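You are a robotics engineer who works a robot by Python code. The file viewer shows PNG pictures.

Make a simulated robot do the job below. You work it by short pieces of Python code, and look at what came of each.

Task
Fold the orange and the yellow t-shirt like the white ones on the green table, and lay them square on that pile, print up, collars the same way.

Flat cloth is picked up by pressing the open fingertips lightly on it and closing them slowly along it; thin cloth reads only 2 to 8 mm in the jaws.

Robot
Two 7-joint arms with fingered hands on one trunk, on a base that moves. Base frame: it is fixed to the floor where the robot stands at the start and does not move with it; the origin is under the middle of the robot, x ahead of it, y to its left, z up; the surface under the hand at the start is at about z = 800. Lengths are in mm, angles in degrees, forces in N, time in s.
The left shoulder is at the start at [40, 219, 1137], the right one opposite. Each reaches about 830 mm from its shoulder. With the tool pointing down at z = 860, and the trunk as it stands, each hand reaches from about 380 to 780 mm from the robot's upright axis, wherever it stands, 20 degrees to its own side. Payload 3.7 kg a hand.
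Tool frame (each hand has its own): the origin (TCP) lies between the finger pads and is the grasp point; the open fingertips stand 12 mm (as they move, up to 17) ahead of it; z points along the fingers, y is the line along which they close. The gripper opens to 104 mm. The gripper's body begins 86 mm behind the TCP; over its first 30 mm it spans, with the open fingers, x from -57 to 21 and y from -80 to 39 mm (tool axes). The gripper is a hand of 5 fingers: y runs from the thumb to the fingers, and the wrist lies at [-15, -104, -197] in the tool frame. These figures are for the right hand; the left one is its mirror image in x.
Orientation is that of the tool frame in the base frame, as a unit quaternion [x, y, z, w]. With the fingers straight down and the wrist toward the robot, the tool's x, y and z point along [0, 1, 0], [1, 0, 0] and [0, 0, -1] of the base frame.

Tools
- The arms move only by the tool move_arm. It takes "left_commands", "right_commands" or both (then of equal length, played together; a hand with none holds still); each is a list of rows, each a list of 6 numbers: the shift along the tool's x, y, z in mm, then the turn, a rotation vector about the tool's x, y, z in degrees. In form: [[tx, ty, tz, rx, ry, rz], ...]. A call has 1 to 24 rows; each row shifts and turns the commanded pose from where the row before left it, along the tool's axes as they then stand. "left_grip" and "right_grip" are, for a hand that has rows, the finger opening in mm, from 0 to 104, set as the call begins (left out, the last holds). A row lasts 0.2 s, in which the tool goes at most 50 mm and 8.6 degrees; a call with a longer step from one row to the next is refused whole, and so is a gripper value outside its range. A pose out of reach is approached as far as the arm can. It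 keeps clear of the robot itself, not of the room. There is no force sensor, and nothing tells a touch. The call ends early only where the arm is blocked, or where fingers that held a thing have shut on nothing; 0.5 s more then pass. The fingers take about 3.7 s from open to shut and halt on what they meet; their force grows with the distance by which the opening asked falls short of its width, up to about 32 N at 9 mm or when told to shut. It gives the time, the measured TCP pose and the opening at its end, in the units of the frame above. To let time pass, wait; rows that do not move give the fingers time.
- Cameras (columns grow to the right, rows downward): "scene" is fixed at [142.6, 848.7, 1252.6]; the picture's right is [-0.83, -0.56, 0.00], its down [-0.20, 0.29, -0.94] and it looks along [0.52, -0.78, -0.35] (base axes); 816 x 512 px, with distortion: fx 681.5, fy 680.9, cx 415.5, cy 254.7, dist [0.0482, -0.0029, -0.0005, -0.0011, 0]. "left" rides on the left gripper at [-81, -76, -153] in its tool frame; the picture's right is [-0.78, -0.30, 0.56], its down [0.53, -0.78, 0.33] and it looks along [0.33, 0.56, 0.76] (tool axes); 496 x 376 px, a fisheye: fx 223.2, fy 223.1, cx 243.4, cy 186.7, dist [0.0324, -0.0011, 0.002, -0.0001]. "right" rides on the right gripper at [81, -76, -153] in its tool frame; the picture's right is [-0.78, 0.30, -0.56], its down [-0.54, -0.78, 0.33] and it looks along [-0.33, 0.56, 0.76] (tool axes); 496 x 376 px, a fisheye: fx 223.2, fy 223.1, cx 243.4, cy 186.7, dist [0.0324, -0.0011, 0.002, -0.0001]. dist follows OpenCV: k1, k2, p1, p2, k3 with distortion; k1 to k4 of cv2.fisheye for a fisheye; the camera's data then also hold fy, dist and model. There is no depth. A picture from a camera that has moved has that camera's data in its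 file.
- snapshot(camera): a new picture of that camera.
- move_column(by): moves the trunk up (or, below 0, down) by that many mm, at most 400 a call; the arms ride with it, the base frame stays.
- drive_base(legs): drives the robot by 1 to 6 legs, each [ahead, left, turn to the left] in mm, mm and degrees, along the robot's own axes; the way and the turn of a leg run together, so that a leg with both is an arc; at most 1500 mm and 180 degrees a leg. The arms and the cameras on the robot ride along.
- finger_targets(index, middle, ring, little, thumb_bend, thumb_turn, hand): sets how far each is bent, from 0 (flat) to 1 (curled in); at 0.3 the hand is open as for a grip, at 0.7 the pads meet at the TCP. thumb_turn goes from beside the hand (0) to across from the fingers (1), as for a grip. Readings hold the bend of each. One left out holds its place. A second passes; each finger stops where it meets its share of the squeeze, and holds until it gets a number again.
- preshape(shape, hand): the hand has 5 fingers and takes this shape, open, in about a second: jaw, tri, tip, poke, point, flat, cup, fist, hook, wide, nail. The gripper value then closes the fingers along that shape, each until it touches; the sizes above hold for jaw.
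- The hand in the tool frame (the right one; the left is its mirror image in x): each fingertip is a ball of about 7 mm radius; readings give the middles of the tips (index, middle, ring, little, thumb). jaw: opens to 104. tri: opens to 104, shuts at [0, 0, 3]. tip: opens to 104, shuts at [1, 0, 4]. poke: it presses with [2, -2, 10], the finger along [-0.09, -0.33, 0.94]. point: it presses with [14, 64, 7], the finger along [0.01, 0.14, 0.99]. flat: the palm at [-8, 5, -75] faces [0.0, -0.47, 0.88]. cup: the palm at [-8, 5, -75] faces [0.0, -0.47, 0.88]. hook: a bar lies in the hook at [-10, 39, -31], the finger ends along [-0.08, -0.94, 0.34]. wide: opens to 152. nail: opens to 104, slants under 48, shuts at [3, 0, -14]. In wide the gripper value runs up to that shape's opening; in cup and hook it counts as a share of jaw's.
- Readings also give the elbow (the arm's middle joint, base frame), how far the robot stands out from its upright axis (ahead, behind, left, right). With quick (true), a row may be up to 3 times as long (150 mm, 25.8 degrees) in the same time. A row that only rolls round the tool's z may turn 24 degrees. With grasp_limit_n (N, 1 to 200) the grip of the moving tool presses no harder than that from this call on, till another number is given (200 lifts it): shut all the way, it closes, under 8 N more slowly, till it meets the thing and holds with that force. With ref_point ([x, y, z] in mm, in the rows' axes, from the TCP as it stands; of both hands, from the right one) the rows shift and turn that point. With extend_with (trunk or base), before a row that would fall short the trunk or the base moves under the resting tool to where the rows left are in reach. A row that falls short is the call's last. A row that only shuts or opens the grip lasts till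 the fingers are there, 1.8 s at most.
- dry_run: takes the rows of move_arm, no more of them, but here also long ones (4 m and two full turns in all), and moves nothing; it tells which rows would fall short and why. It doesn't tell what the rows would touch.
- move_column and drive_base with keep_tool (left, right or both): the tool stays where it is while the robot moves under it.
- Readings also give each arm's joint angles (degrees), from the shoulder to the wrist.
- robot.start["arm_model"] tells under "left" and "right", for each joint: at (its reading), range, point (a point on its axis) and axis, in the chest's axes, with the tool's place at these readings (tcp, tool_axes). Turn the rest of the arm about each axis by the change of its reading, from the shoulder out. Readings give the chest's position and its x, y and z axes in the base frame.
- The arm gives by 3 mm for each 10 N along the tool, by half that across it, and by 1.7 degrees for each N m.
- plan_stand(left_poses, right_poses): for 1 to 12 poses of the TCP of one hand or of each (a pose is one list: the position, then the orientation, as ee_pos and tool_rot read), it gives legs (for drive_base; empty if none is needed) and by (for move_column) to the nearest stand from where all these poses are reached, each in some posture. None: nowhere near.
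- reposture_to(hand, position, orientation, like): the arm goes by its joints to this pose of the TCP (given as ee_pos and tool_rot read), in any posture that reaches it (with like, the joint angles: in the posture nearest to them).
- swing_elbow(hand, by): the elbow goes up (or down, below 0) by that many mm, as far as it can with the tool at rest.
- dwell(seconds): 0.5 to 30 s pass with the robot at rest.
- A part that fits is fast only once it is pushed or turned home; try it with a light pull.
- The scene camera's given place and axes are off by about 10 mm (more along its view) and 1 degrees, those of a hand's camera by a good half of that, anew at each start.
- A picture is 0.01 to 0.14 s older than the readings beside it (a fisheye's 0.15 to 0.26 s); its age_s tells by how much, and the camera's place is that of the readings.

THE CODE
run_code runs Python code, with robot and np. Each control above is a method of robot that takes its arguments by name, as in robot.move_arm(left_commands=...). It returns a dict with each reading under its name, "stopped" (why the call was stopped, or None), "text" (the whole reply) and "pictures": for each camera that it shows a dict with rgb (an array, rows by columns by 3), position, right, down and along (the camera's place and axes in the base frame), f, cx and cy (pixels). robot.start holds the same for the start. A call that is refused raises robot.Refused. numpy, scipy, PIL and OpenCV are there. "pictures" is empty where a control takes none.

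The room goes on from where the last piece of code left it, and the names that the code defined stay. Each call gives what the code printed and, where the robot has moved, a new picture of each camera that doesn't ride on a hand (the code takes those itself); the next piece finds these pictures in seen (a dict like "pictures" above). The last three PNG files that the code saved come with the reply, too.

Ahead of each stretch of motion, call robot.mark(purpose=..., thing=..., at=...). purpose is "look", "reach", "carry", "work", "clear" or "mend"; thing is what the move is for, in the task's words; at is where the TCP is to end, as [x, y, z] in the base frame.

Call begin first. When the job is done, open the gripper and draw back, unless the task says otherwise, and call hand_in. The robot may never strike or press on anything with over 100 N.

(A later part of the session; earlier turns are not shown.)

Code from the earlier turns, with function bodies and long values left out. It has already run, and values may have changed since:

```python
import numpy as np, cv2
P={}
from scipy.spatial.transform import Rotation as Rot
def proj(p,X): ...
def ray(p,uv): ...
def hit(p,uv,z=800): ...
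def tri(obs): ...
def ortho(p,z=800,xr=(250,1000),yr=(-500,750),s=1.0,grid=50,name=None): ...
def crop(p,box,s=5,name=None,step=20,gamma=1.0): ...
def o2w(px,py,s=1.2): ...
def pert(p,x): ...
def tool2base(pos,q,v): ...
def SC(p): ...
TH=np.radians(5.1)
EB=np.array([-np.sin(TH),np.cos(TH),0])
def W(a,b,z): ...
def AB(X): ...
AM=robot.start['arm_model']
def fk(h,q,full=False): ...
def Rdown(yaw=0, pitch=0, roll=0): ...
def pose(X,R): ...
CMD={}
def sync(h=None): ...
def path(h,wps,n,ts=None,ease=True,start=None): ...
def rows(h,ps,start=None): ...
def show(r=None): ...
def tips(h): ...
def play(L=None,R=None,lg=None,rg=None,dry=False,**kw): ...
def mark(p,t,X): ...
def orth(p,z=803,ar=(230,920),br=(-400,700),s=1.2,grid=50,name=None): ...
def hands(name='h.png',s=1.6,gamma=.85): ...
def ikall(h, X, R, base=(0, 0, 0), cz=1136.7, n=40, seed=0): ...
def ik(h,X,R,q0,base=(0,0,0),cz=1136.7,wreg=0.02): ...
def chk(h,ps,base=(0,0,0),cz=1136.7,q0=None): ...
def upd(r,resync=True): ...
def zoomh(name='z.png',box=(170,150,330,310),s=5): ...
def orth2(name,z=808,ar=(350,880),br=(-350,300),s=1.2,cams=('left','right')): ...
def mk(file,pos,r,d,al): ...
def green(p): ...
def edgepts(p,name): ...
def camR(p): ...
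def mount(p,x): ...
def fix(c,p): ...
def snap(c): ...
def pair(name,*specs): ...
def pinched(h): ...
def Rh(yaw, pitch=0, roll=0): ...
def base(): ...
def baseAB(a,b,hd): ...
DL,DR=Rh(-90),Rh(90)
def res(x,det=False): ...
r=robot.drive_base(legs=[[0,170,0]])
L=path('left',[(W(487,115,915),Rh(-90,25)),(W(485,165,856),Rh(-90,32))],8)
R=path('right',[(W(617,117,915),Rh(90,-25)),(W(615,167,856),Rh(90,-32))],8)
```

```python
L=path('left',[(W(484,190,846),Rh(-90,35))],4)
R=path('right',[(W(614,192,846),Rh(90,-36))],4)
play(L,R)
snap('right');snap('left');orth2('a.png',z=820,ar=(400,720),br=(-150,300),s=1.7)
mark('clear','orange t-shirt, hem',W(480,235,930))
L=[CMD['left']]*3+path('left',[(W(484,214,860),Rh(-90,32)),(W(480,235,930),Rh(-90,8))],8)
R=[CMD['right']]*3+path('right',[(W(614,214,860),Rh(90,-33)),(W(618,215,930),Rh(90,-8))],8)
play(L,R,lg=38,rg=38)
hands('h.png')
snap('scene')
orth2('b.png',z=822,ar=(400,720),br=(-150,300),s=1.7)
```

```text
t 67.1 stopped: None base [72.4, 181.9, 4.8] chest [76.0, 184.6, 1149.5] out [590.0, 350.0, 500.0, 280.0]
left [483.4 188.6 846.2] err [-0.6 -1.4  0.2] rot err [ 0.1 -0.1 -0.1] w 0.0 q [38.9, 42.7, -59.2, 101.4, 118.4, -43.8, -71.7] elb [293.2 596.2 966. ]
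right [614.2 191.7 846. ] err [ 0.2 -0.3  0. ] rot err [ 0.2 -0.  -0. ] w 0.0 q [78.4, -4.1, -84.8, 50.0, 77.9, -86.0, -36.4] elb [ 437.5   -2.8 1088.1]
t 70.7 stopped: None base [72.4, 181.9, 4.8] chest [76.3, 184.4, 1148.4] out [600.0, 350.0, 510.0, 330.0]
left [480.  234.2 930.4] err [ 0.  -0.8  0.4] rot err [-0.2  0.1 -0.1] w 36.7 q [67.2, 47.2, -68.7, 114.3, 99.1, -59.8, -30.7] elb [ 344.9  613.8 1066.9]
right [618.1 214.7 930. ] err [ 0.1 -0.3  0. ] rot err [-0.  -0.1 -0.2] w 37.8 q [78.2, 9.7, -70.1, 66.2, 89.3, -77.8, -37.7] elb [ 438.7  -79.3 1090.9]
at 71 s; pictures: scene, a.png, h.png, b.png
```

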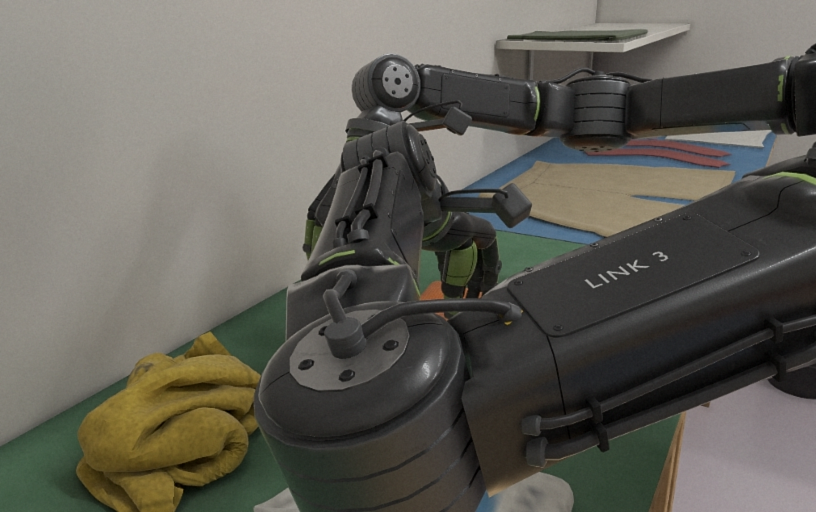

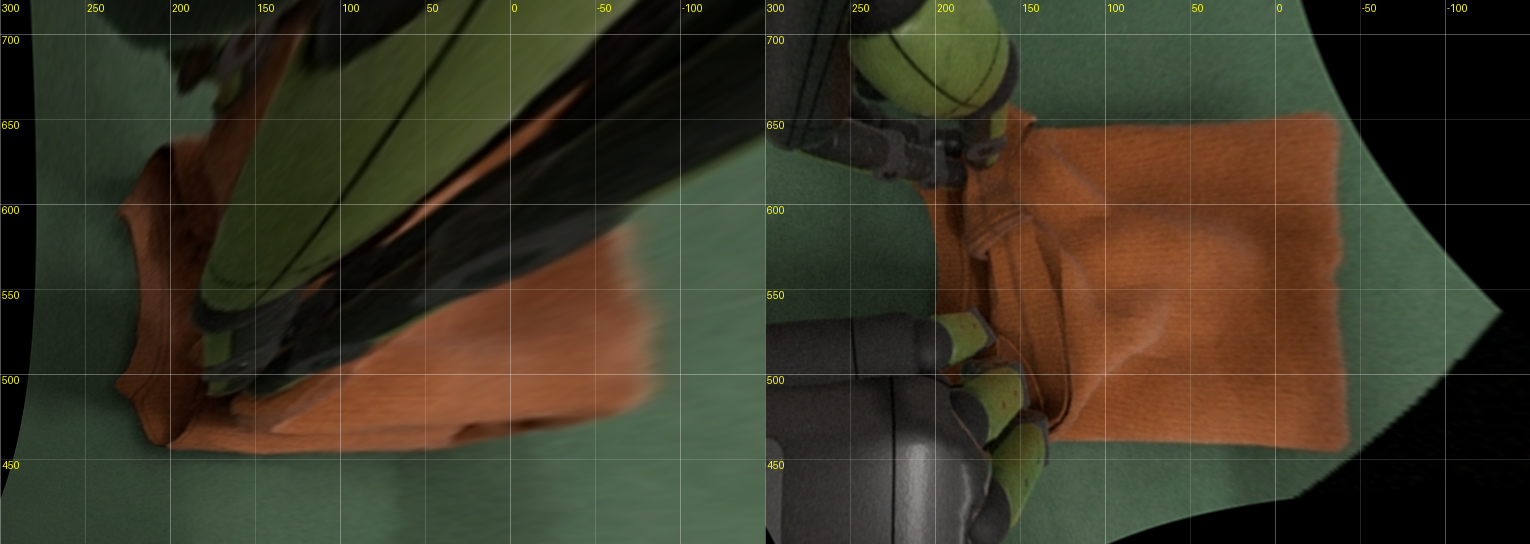

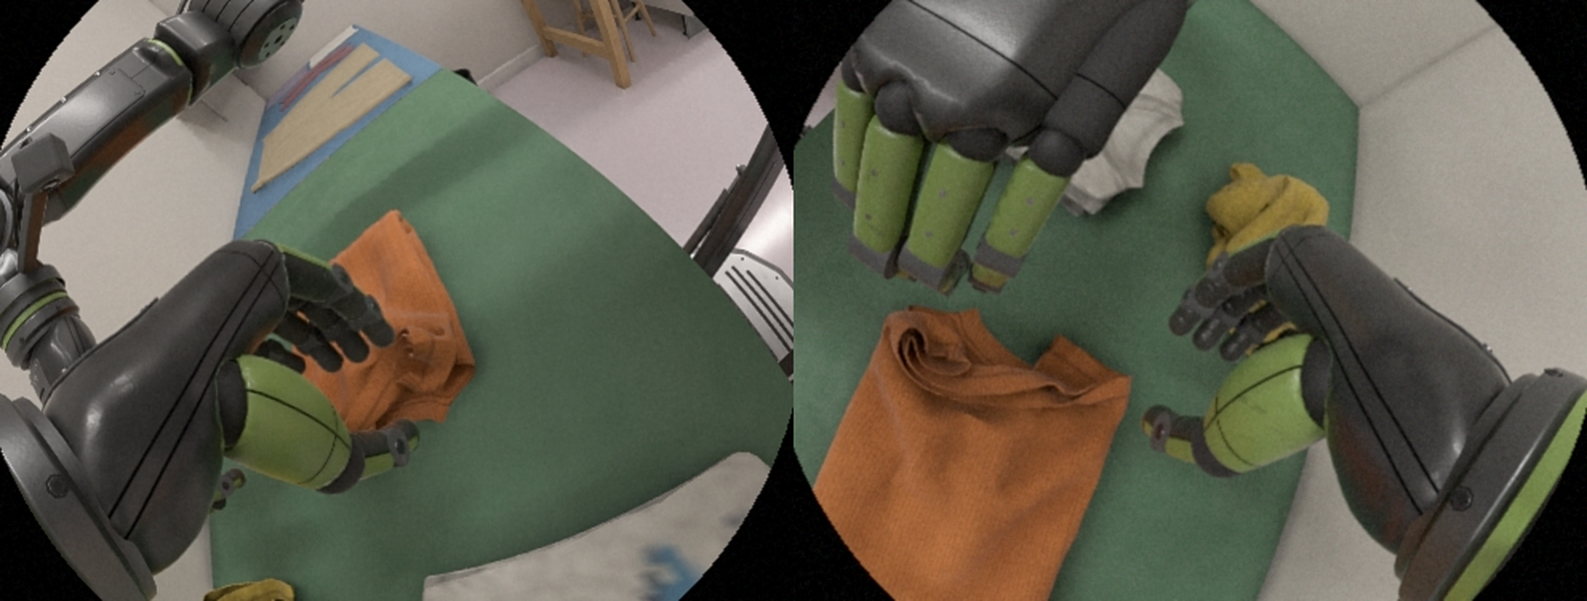

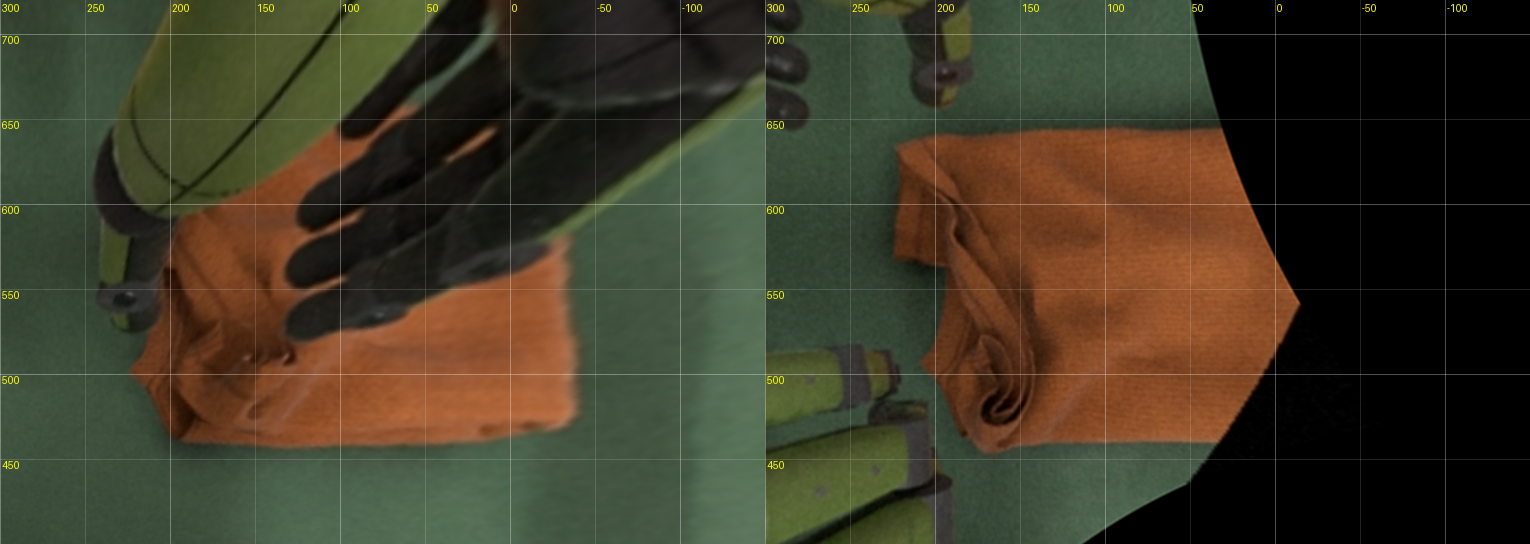

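```python
S=P['scene']
p1=dict(S);p2=dict(S);p2['position']=S['position']-W(0,169,0)
print('chest corner',AB(tri([(p1,(797,277)),(p2,(790,360))])[0]),tri([(p1,(797,277)),(p2,(790,360))])[1])
pl=P['left']
for uv in [(688,245),(715,272),(745,170),(770,125),(790,150)]:
    d=ray(pl,(uv[0]/1.6,uv[1]/1.6));print(uv,[AB(pl['position']+d*((W(0,b,0)-pl['position'])@EB)/(d@EB)).round(0).tolist() for b in (25,75)])
crop(pl,(400,40,496,260),4,'a.png',gamma=.6,step=0)
def margin(h,q):
    rg=np.array(AM[h]['range']);return np.minimum(q-rg[:,0],rg[:,1]-q).min()
def evalstand(B,cz,Lp,Rp,v=False):
    out=[]
    for h,ps in(('left',Lp),('right',Rp)):
        q=np.array([60,30,-70,100,45,-80,55.])
        for X,R in ps:
            q,e,el=ik(h,X,R,q,B,cz);out.append(margin(h,q)-e*3)
            if v:print('  ',h,AB(X),q.round(0),round(e,1),'elbow',AB(el).round(0))
    return round(min(out),1)
GL,GR=Rh(-105,0,-10),Rh(-75,0,10)
print(Rh(0,0,10).apply([0,0,1]))
gl=[(W(618,-25,812),GL),(W(618,80,1060),GL)];gr=[(W(488,-25,812),GR),(W(488,80,1060),GR)]
for a,b,hd in [(88,175,-20),(88,175,-30),(70,175,-35),(50,190,-45),(88,120,-25)]:
    print((a,b,hd),[evalstand(baseAB(a,b,hd),cz,gl,gr) for cz in(1149,1230)])
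ll=[(W(590,503,1065),Rh(-15,15,-10)),(W(322,503,872),Rh(-15,28,-10))];lr=[(W(590,372,1065),Rh(15,15,10)),(W(322,372,872),Rh(15,28,10))]
for a,b,hd in [(-60,190,20),(-60,190,35),(-20,190,35),(-100,190,25),(0,190,45),(-40,190,45)]:
    print((a,b,hd),[evalstand(baseAB(a,b,hd),cz,ll,lr) for cz in(1149,1230)])
```

```text
chest corner [186.6 160.5 999.7] [0.5, 0.5]
(688, 245) [[69.0, 25.0, 415.0], [125.0, 75.0, 526.0]]
(715, 272) [[-50.0, 25.0, 185.0], [26.0, 75.0, 334.0]]
(745, 170) [[-88.0, 25.0, 512.0], [-6.0, 75.0, 606.0]]
(770, 125) [[-160.0, 25.0, 578.0], [-65.0, 75.0, 661.0]]
(790, 150) [[-274.0, 25.0, 451.0], [-160.0, 75.0, 555.0]]
[-0.01543633  0.17296072 -0.98480775]
(88, 175, -20) [np.float64(11.9), np.float64(-15.2)]
(88, 175, -30) [np.float64(9.6), np.float64(8.8)]
(70, 175, -35) [np.float64(4.0), np.float64(3.3)]
(50, 190, -45) [np.float64(-53.0), np.float64(-58.0)]
(88, 120, -25) [np.float64(-362.9), np.float64(4.1)]
(-60, 190, 20) [np.float64(17.0), np.float64(26.6)]
(-60, 190, 35) [np.float64(-57.7), np.float64(-375.7)]
(-20, 190, 35) [np.float64(15.1), np.float64(18.3)]
(-100, 190, 25) [np.float64(-457.9), np.float64(-384.7)]
(0, 190, 45) [np.float64(-56.2), np.float64(-388.5)]
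(-40, 190, 45) [np.float64(-103.6), np.float64(-97.5)]
at 71 s; pictures: a.png
```

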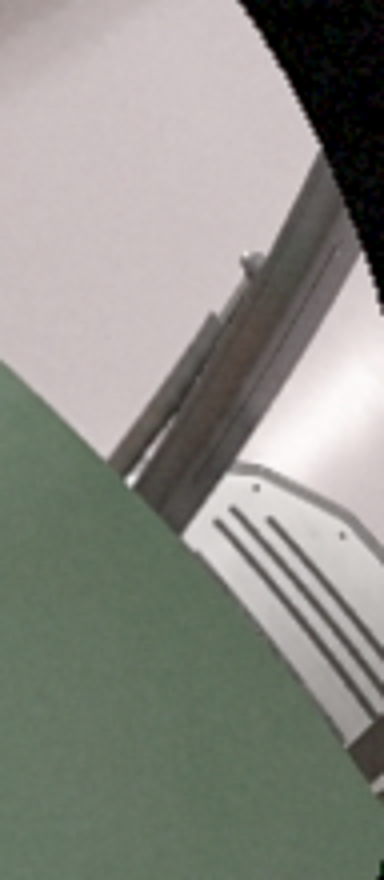

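```python
mark('reach','orange t-shirt, folded end',W(618,-25,812))
r=robot.drive_base(legs=[[0,0,-25]]);upd(r)
snap('right');snap('left');orth2('a.png',z=818,ar=(400,720),br=(-150,300),s=1.7)
L=path('left',[(W(505,85,935),Rh(-112,5,-3)),(W(600,50,925),Rh(-106,0,-8)),(W(617,-15,872),GL)],22,ts=[.3,.65,1])
R=path('right',[(W(560,-120,935),Rh(20,0,3)),(W(492,-120,925),Rh(-32,0,8)),(W(489,-15,872),GR)],22,ts=[.3,.65,1])
play(L,R,dry=True)
```

```text
t 72.2 stopped: None base [71.3, 182.7, -20.3] chest [76.3, 182.3, 1148.5] out [600.0, 350.0, 510.0, 330.0]
left [467.8  63.2 930.1] err [0. 0. 0.] rot err [0. 0. 0.] w 36.7 q [67.1, 47.3, -68.7, 114.3, 99.1, -59.8, -30.8] elb [ 506.3  464.8 1067. ]
right [584.8 -13.6 930.2] err [0. 0. 0.] rot err [0. 0. 0.] w 37.8 q [78.2, 9.7, -70.1, 66.3, 89.3, -77.8, -37.7] elb [ 298.2 -203.2 1091.1]
left_commands 22 max step 17.6 1.2
right_commands 22 max step 23.4 7.5
every row is in reach
left fingertips at the last pose, as now bent (base frame): [[605.0, 16.0, 869.0], [621.0, 13.0, 866.0], [637.0, 9.0, 867.0], [655.0, 4.0, 877.0], [620.0, 67.0, 869.0]]
right fingertips at the last pose, as now bent (base frame): [[504.0, 7.0, 869.0], [488.0, 2.0, 866.0], [472.0, -4.0, 867.0], [458.0, -13.0, 876.0], [480.0, 55.0, 869.0]]
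at 72 s; pictures: scene, a.png
```

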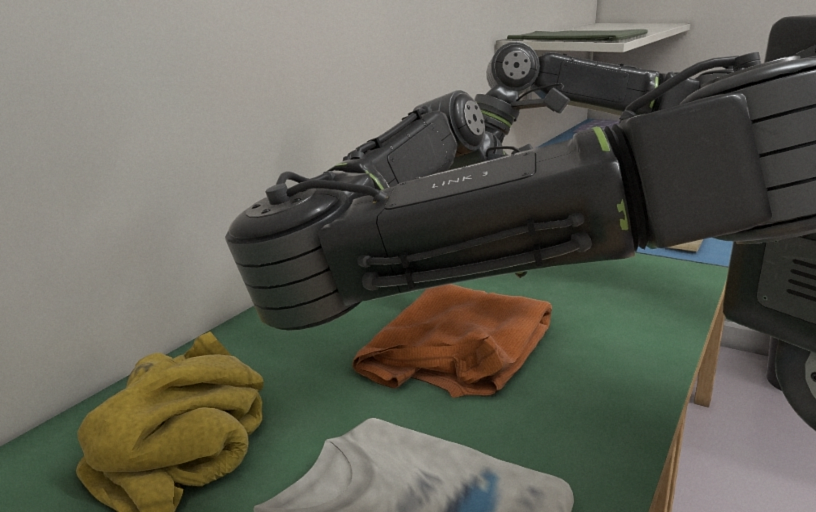

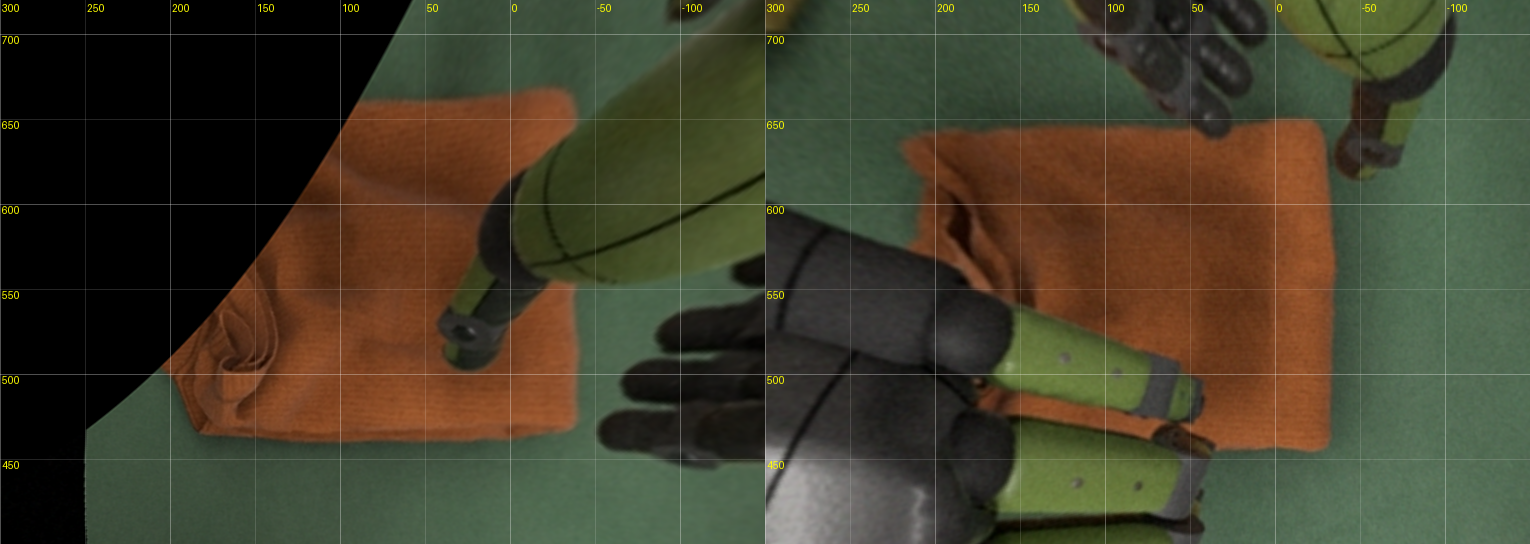

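```python
def hs(h,X,R):
    m=1 if h=='right' else -1
    S=[((-18*m,15,-15),36),((-18*m,25,-55),42),((-18*m,-15,-100),48),((-15*m,-50,-130),42),((-15*m,-78,-163),40),((-15*m,-104,-197),48),((83*m,-80,-160),27),((45*m,-82,-165),16),((0,-40,-50),20)]
    return np.array([X+R.apply(s[0]) for s in S]),np.array([s[1] for s in S])
def clear(L,R):
    L=L or [CMD['left']]*len(R);R=R or [CMD['right']]*len(L);o=[]
    for l,r in zip(L,R):
        a,ra=hs('left',*l);b,rb=hs('right',*r)
        o.append((np.linalg.norm(a[:,None]-b[None],axis=2)-ra[:,None]-rb[None]).min())
    return np.round(o).astype(int).tolist()
L=path('left',[(W(505,85,935),Rh(-112,5,-3)),(W(604,50,925),Rh(-106,0,-8)),(W(622,-20,872),GL)],22,ts=[.3,.65,1])
R=path('right',[(W(565,-125,935),Rh(20,0,3)),(W(490,-125,925),Rh(-32,0,8)),(W(488,-20,872),GR)],22,ts=[.3,.65,1])
c=clear(L,R);print(c)
if min(c[1:])>5:
    play(L,R,lg=40,rg=40)
    hands('h.png');orth2('a.png',z=816,ar=(400,720),br=(-120,130),s=3)
```

```text
[61, 71, 85, 101, 114, 118, 115, 111, 112, 113, 114, 120, 128, 134, 133, 127, 107, 84, 59, 37, 23, 17]
t 77.1 stopped: None base [71.3, 182.7, -20.2] chest [76.6, 182.7, 1148.2] out [640.0, 350.0, 380.0, 300.0]
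left [622.1 -19.2 871.8] err [ 0.1  0.8 -0.2] rot err [ 0.  -0.1 -0.1] w 38.5 q [73.4, 18.9, -71.5, 54.4, 103.6, -72.9, -48.8] elb [ 522.2  307.9 1068.1]
right [487.9 -18.8 871.6] err [-0.1  1.2 -0.4] rot err [-0.2  0.1  0. ] w 39.8 q [74.8, 9.5, -90.6, 105.1, 44.1, -115.5, 141.5] elb [ 294.6 -198.9 1065. ]
at 77 s; pictures: scene, h.png, a.png
```

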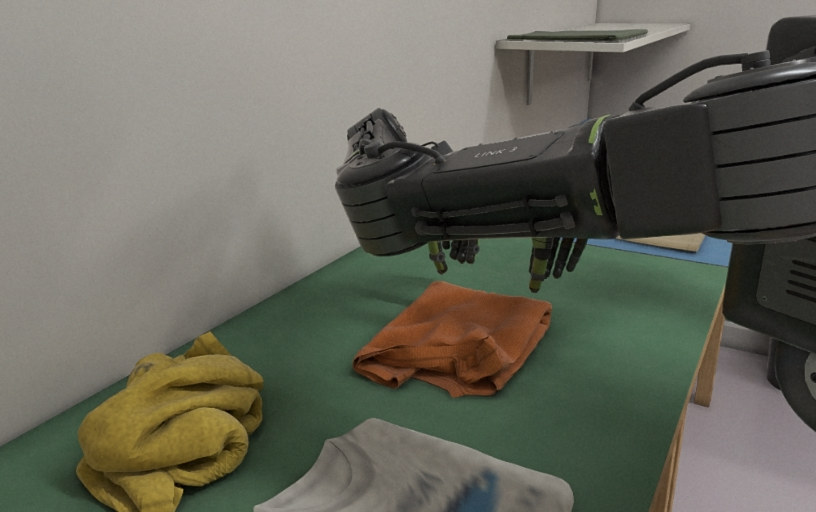

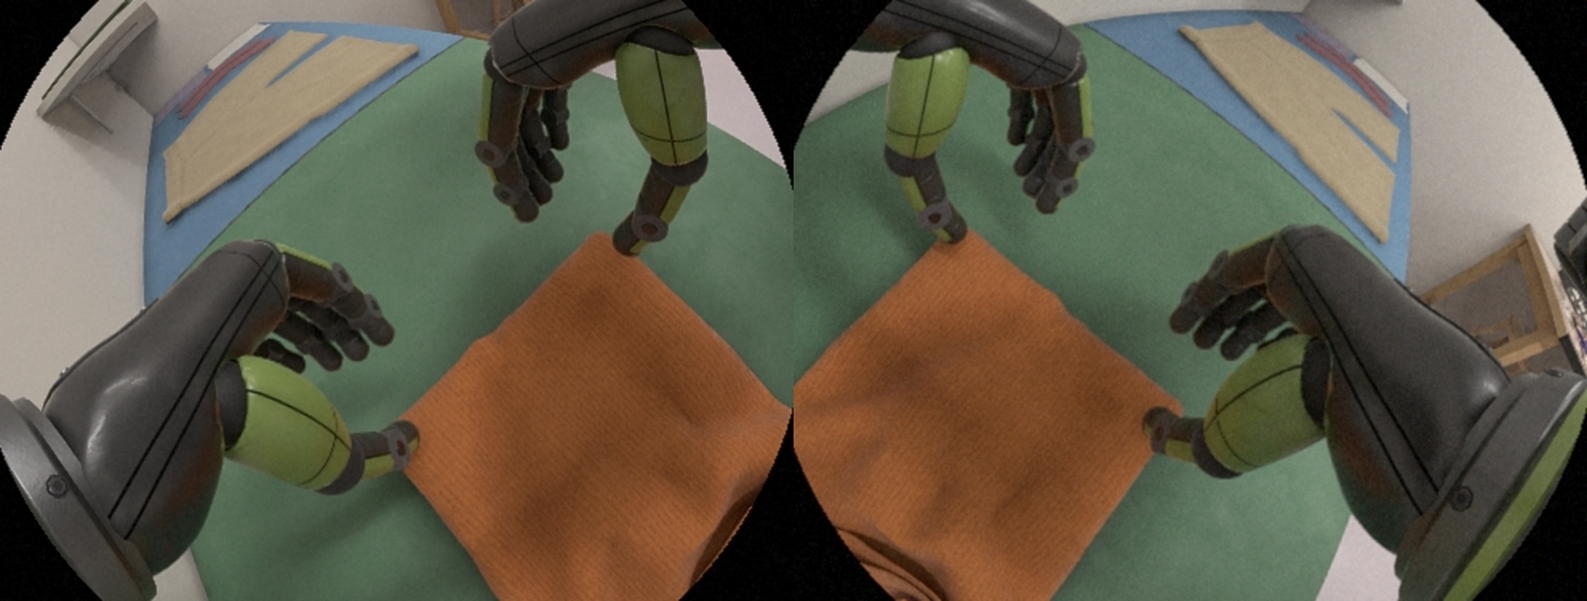

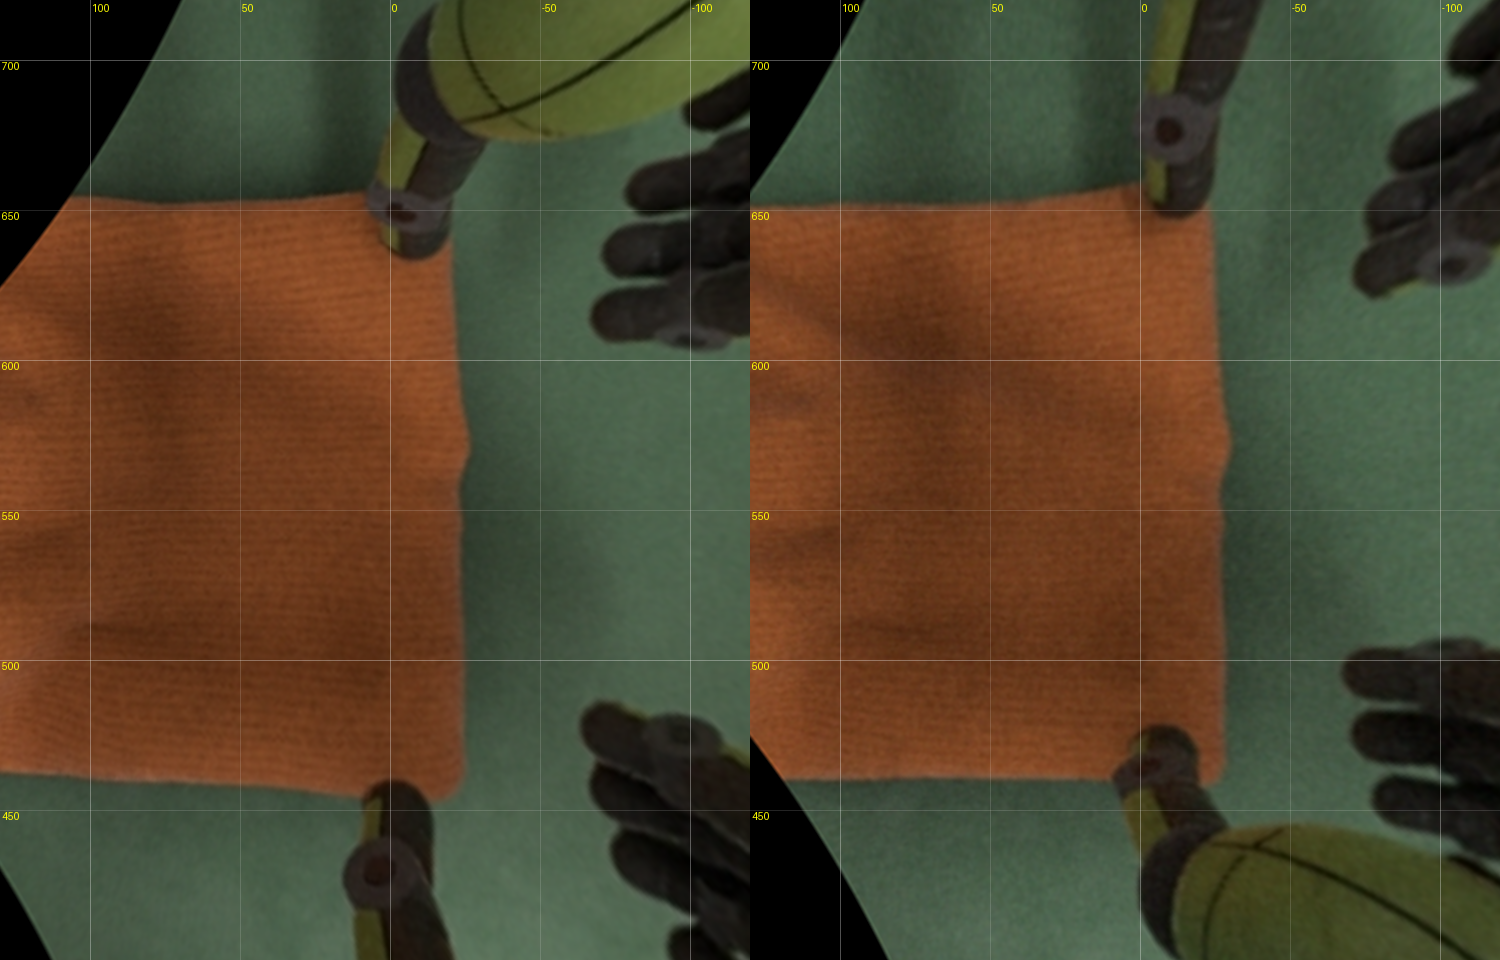

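```python
L=path('left',[(W(621,-21,835),GL),(W(621,-21,812.5),GL)],7,ts=[.55,1])
R=path('right',[(W(490,-23,835),GR),(W(490,-23,811),GR)],7,ts=[.55,1])
def pairpose(c,ang,half,pitch=0,splay=15,roll=10):
    # two hands side by side: centre c (a,b,z), common yaw ang
    u=np.array([-np.sin(np.radians(ang)),np.cos(np.radians(ang)),0])*half
    Rz=Rot.from_euler('z',ang,degrees=True)
    def one(sg):
        Rr=Rot.from_euler('z',np.degrees(TH)+ang,degrees=True)*Rot.from_euler('y',-pitch,degrees=True)*Rot.from_euler('z',-np.degrees(TH),degrees=True)*Rdown(-sg*splay,0,-sg*roll)
        return (W(*(np.array(c)+sg*u)),Rr)
    return one(1),one(-1)
print(np.degrees((pairpose((555,0,812),-90,70)[0][1]*GL.inv()).magnitude()))
wp=[pairpose((555,-3,812),-90,70),pairpose((555,15,870),-90,70,-8),pairpose((555,70,970),-88,70,-16),pairpose((550,130,1040),-75,70,-16),pairpose((540,150,1060),-55,70,-10)]
play(L+[w[0] for w in wp],R+[w[1] for w in wp],dry=True)
print(clear(L+[w[0] for w in wp],R+[w[1] for w in wp]))
chk('right',[w[1] for w in wp],base(),1149);chk('left',[w[0] for w in wp],base(),1149);
```

```text
1.917166515058261e-14
left_commands 12 max step 115.3 20.9
right_commands 12 max step 113.0 20.9
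every row is in reach
left fingertips at the last pose, as now bent (base frame): [[583.0, 216.0, 1053.0], [597.0, 224.0, 1049.0], [613.0, 230.0, 1050.0], [631.0, 234.0, 1058.0], [565.0, 268.0, 1062.0]]
right fingertips at the last pose, as now bent (base frame): [[496.0, 144.0, 1053.0], [486.0, 130.0, 1049.0], [477.0, 117.0, 1049.0], [471.0, 100.0, 1057.0], [448.0, 170.0, 1061.0]]
[16, 15, 14, 14, 14, 14, 14, 23, 23, 23, 23, 23]
right [485.  -3. 812.] [  81.    4. -109.   99.   51. -101.  153.] err 0.0 elbow [ 311. -176. 1094.]
right [485.  15. 870.] [  90.    7. -105.  105.   62.  -96.  154.] err 0.0 elbow [ 309. -190. 1144.]
right [485.   67.6 970. ] [ 107.    4. -100.  105.   82.  -90.  154.] err 0.0 elbow [ 305. -171. 1237.]
right [ 482.4  111.9 1040. ] [119.   0. -98. 101.  93. -84. 140.] err 0.0 elbow [ 289. -142. 1303.]
right [ 482.7  109.8 1060. ] [122.   3. -98. 104.  90. -79. 121.] err 0.0 elbow [ 276. -154. 1315.]
left [625.  -3. 812.] [ 67.  18. -70.  48. 103. -70. -57.] err 0.0 elbow [ 510.  307. 1039.]
left [625.  15. 870.] [ 75.  20. -75.  53. 102. -78. -47.] err 0.0 elbow [ 523.  310. 1079.]
left [625.   72.4 970. ] [ 90.  28. -84.  62. 111. -87. -37.] err 0.0 elbow [ 535.  349. 1152.]
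left [ 617.6  148.1 1040. ] [100.  43. -88.  78. 116. -87. -23.] err 0.0 elbow [ 521.  438. 1194.]
left [ 597.3  190.2 1060. ] [102.  60. -86.  97. 112. -78.  -1.] err 0.0 elbow [ 485.  522. 1190.]
at 77 s; pictures: scene
```

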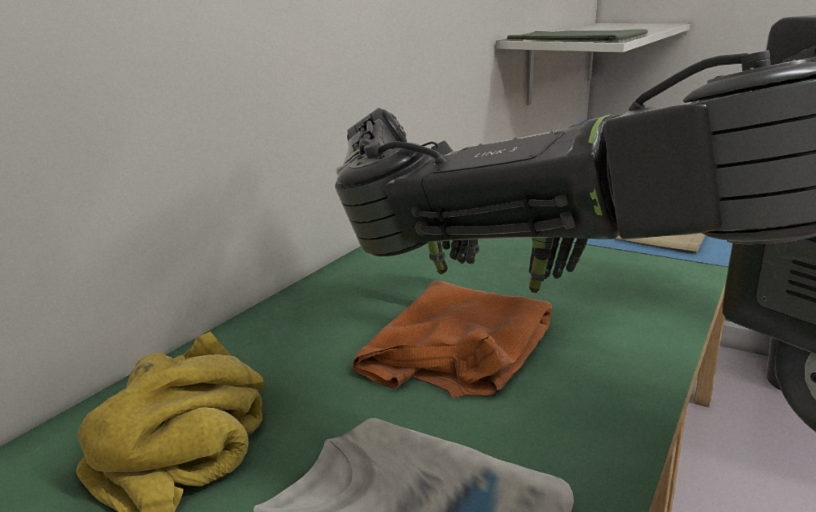

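```python
play(L,R)
tips('left');tips('right')
hands('h.png')
```

```text
t 78.7 stopped: None base [71.3, 182.7, -20.2] chest [73.8, 183.3, 1148.2] out [640.0, 350.0, 360.0, 300.0]
left [621.1 -21.5 819.2] err [ 0.1 -0.5  6.7] rot err [ 0.1 -0.5 -0.1] w 40.0 q [69.0, 15.8, -71.5, 48.0, 102.2, -69.9, -54.7] elb [ 512.3  294.6 1043. ]
right [489.6 -21.4 815.7] err [-0.4  1.6  4.7] rot err [ 0.2 -0.2  0.3] w 40.1 q [72.4, 9.5, -98.0, 100.8, 41.0, -107.3, 144.0] elb [ 289.6 -197.5 1049.9]
left tool [[-5.5, 26.8, 4.1], [11.2, 27.3, 3.6], [26.7, 28.4, -0.1], [42.9, 30.6, -13.1], [0.5, -29.4, 2.5]] bend [0.55, 0.55, 0.55, 0.55, 0.54, 1.0]
   ab [[608.3, -45.8, 816.0], [624.1, -50.6, 813.7], [639.2, -55.8, 814.8], [656.1, -62.7, 824.9], [628.9, 6.9, 816.8]]
right tool [[6.1, 26.9, 3.5], [-10.6, 27.2, 3.9], [-27.3, 26.8, 0.5], [-42.6, 30.3, -12.7], [0.1, -27.8, 3.0]] bend [0.55, 0.55, 0.55, 0.54, 0.54, 1.0]
   ab [[503.1, -45.6, 813.3], [487.4, -50.2, 809.9], [470.9, -54.3, 810.3], [455.0, -62.3, 820.5], [482.9, 5.6, 812.8]]
at 80 s; pictures: scene, h.png
```

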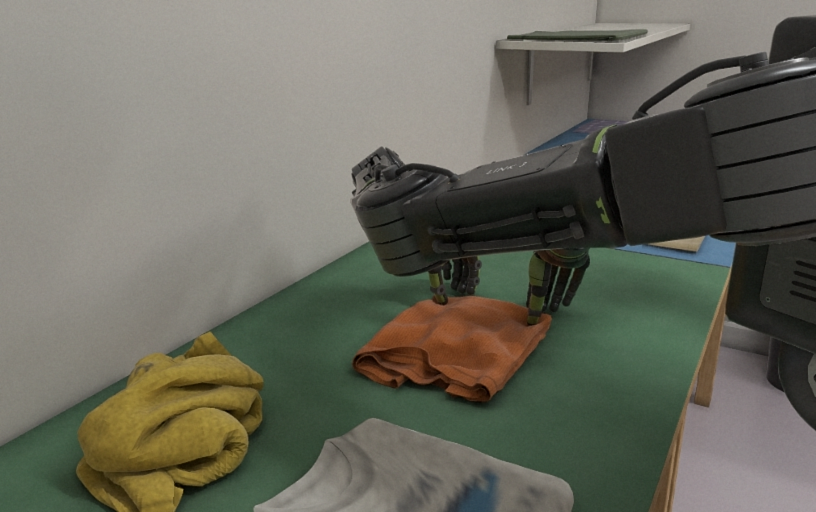

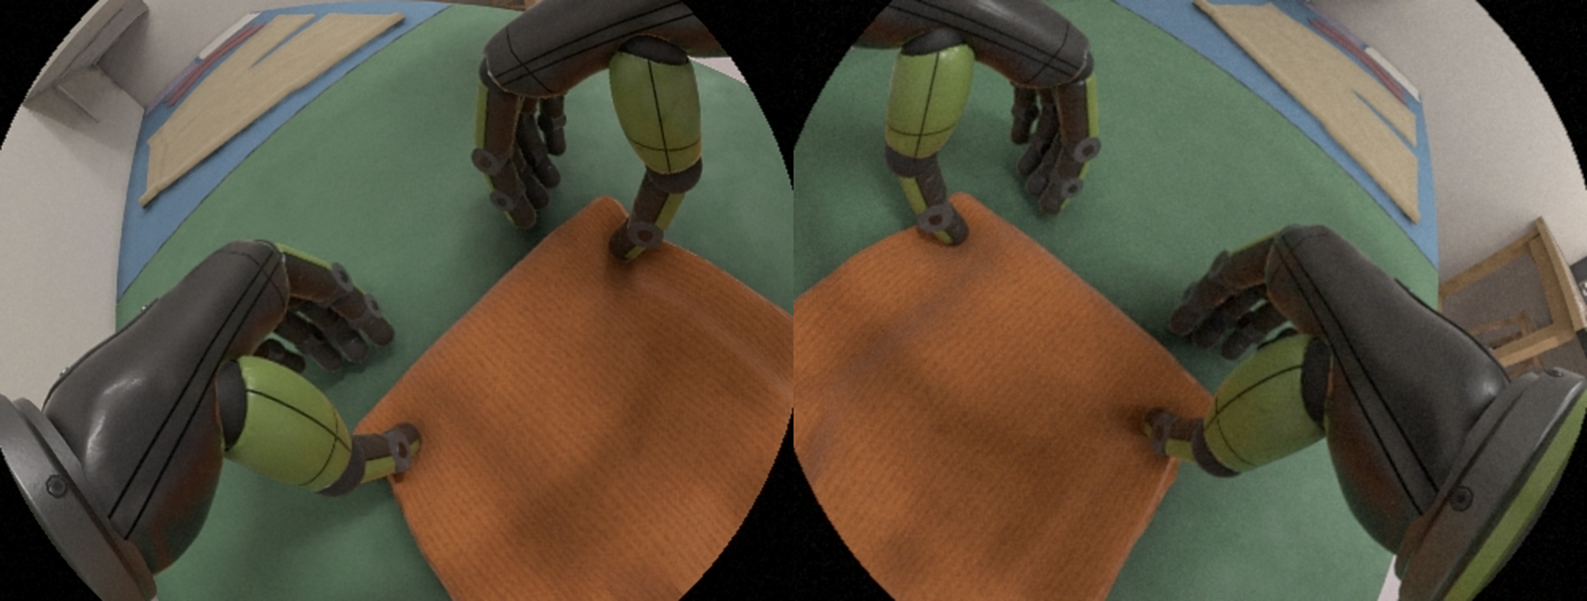

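```python
mark('carry','orange t-shirt, onto the white pile',W(320,437,872))
L=path('left',[(W(622,-18,814.5),GL),(W(625.5,-4,815),GL)],7,ts=[.17,1],ease=False);L+=[L[-1]]*2
R=path('right',[(W(489,-20,812),GR),(W(485.5,-6,812.5),GR)],7,ts=[.17,1],ease=False);R+=[R[-1]]*2
play(L,R,lg=0,rg=0,grasp_limit_n=12)
print(pinched('left'),pinched('right'));tips('left');tips('right')
hands('h.png');zoomh()
```

```text
t 81.8 stopped: None base [71.3, 182.7, -20.2] chest [74.7, 182.9, 1148.0] out [640.0, 350.0, 380.0, 290.0]
left [625.2  -4.3 818.2] err [-0.3 -0.3  3.2] rot err [ 0.  -0.2 -0.1] w 0.4 q [68.2, 18.9, -70.8, 51.0, 102.3, -70.4, -54.8] elb [ 514.6  311.6 1041.1]
right [486.6  -5.8 816.8] err [1.1 0.2 4.3] rot err [ 0.  -0.3  0.1] w 0.0 q [71.6, 7.1, -97.6, 100.7, 40.9, -109.4, 145.4] elb [ 295.9 -185.  1046. ]
(np.float64(9.9), np.float64(16.1)) (np.float64(17.1), np.float64(18.1))
left tool [[-5.7, -3.6, 1.3], [10.7, 2.6, 3.6], [27.0, -0.3, 0.8], [42.9, 1.7, -12.0], [-1.9, -13.5, 0.7]] bend [0.72, 0.71, 0.72, 0.72, 0.63, 1.0]
   ab [[620.5, 0.7, 817.9], [634.1, -9.4, 812.8], [650.8, -10.9, 812.8], [667.5, -17.5, 822.7], [626.8, 9.3, 817.8]]
right tool [[6.5, 6.1, 5.6], [-10.9, 7.1, 4.8], [-27.2, -0.3, 0.9], [-41.7, 1.3, -11.9], [0.6, -11.0, 2.8]] bend [0.67, 0.69, 0.72, 0.72, 0.69, 1.0]
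   ab [[495.3, -9.7, 812.5], [478.9, -15.2, 810.1], [460.9, -12.4, 811.1], [445.3, -18.3, 821.1], [484.8, 5.1, 814.1]]
at 85 s; pictures: scene, h.png, z.png
```

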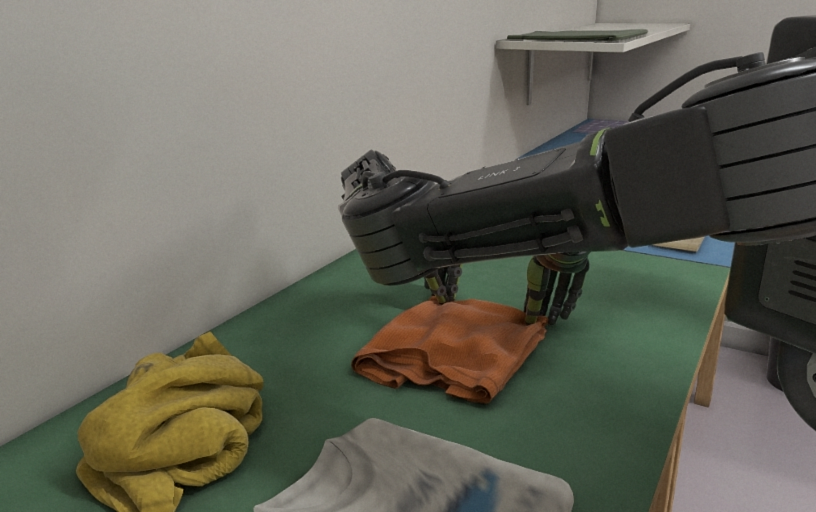

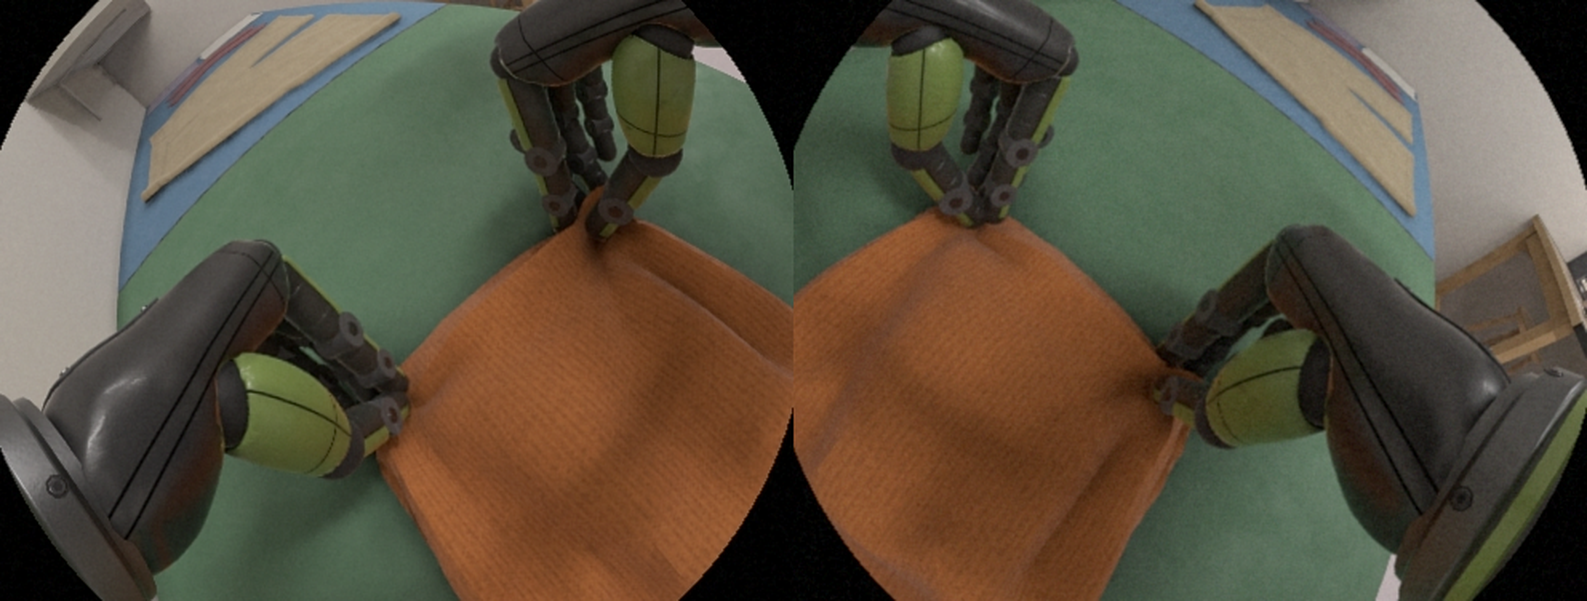

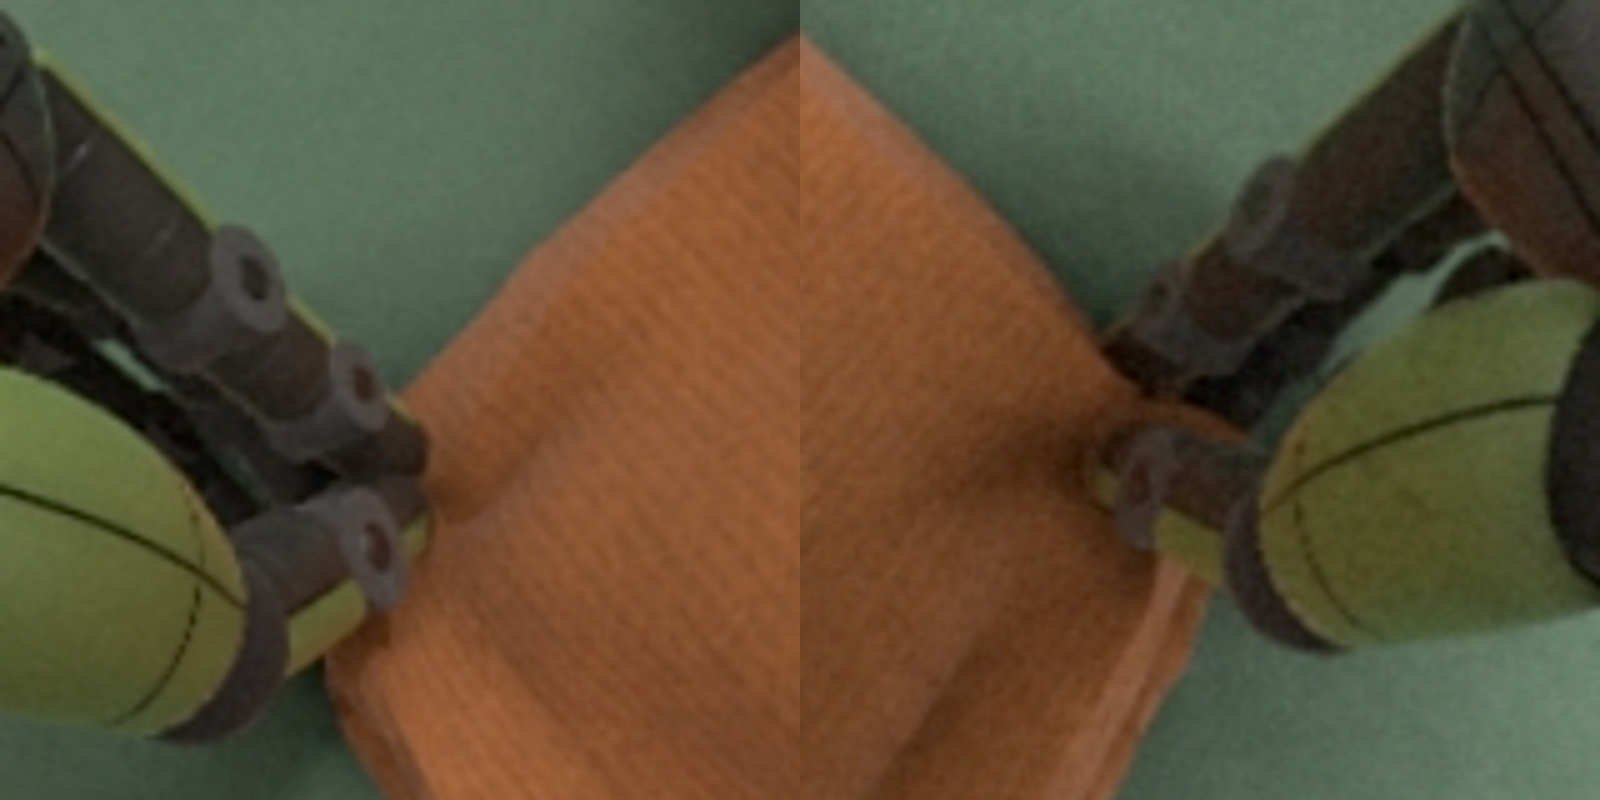

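```python
L=path('left',[(W(625,-4,843),GL)],4)
play(L)
print(pinched('left'))
hands('h.png');zoomh()
orth2('a.png',z=816,ar=(400,720),br=(-120,130),s=3)
```

```text
t 90.1 stopped: None base [71.3, 182.7, -20.2] chest [75.9, 182.9, 1147.9] out [640.0, 350.0, 390.0, 290.0]
left [624.9  -3.4 843.2] err [-0.1  0.6  0.2] rot err [ 0.  -0.2 -0.1] w 0.0 q [70.7, 20.5, -71.9, 54.4, 103.7, -71.3, -51.8] elb [ 519.3  319.2 1054.1]
right [486.7  -5.6 816.7] err [1.2 0.4 4.2] rot err [ 0.  -0.3  0.1] w 0.0 q [71.6, 7.1, -97.6, 100.8, 41.0, -109.5, 145.5] elb [ 295.9 -185.  1046. ]
(np.float64(7.1), np.float64(4.9))
at 90 s; pictures: scene, h.png, z.png, a.png
```

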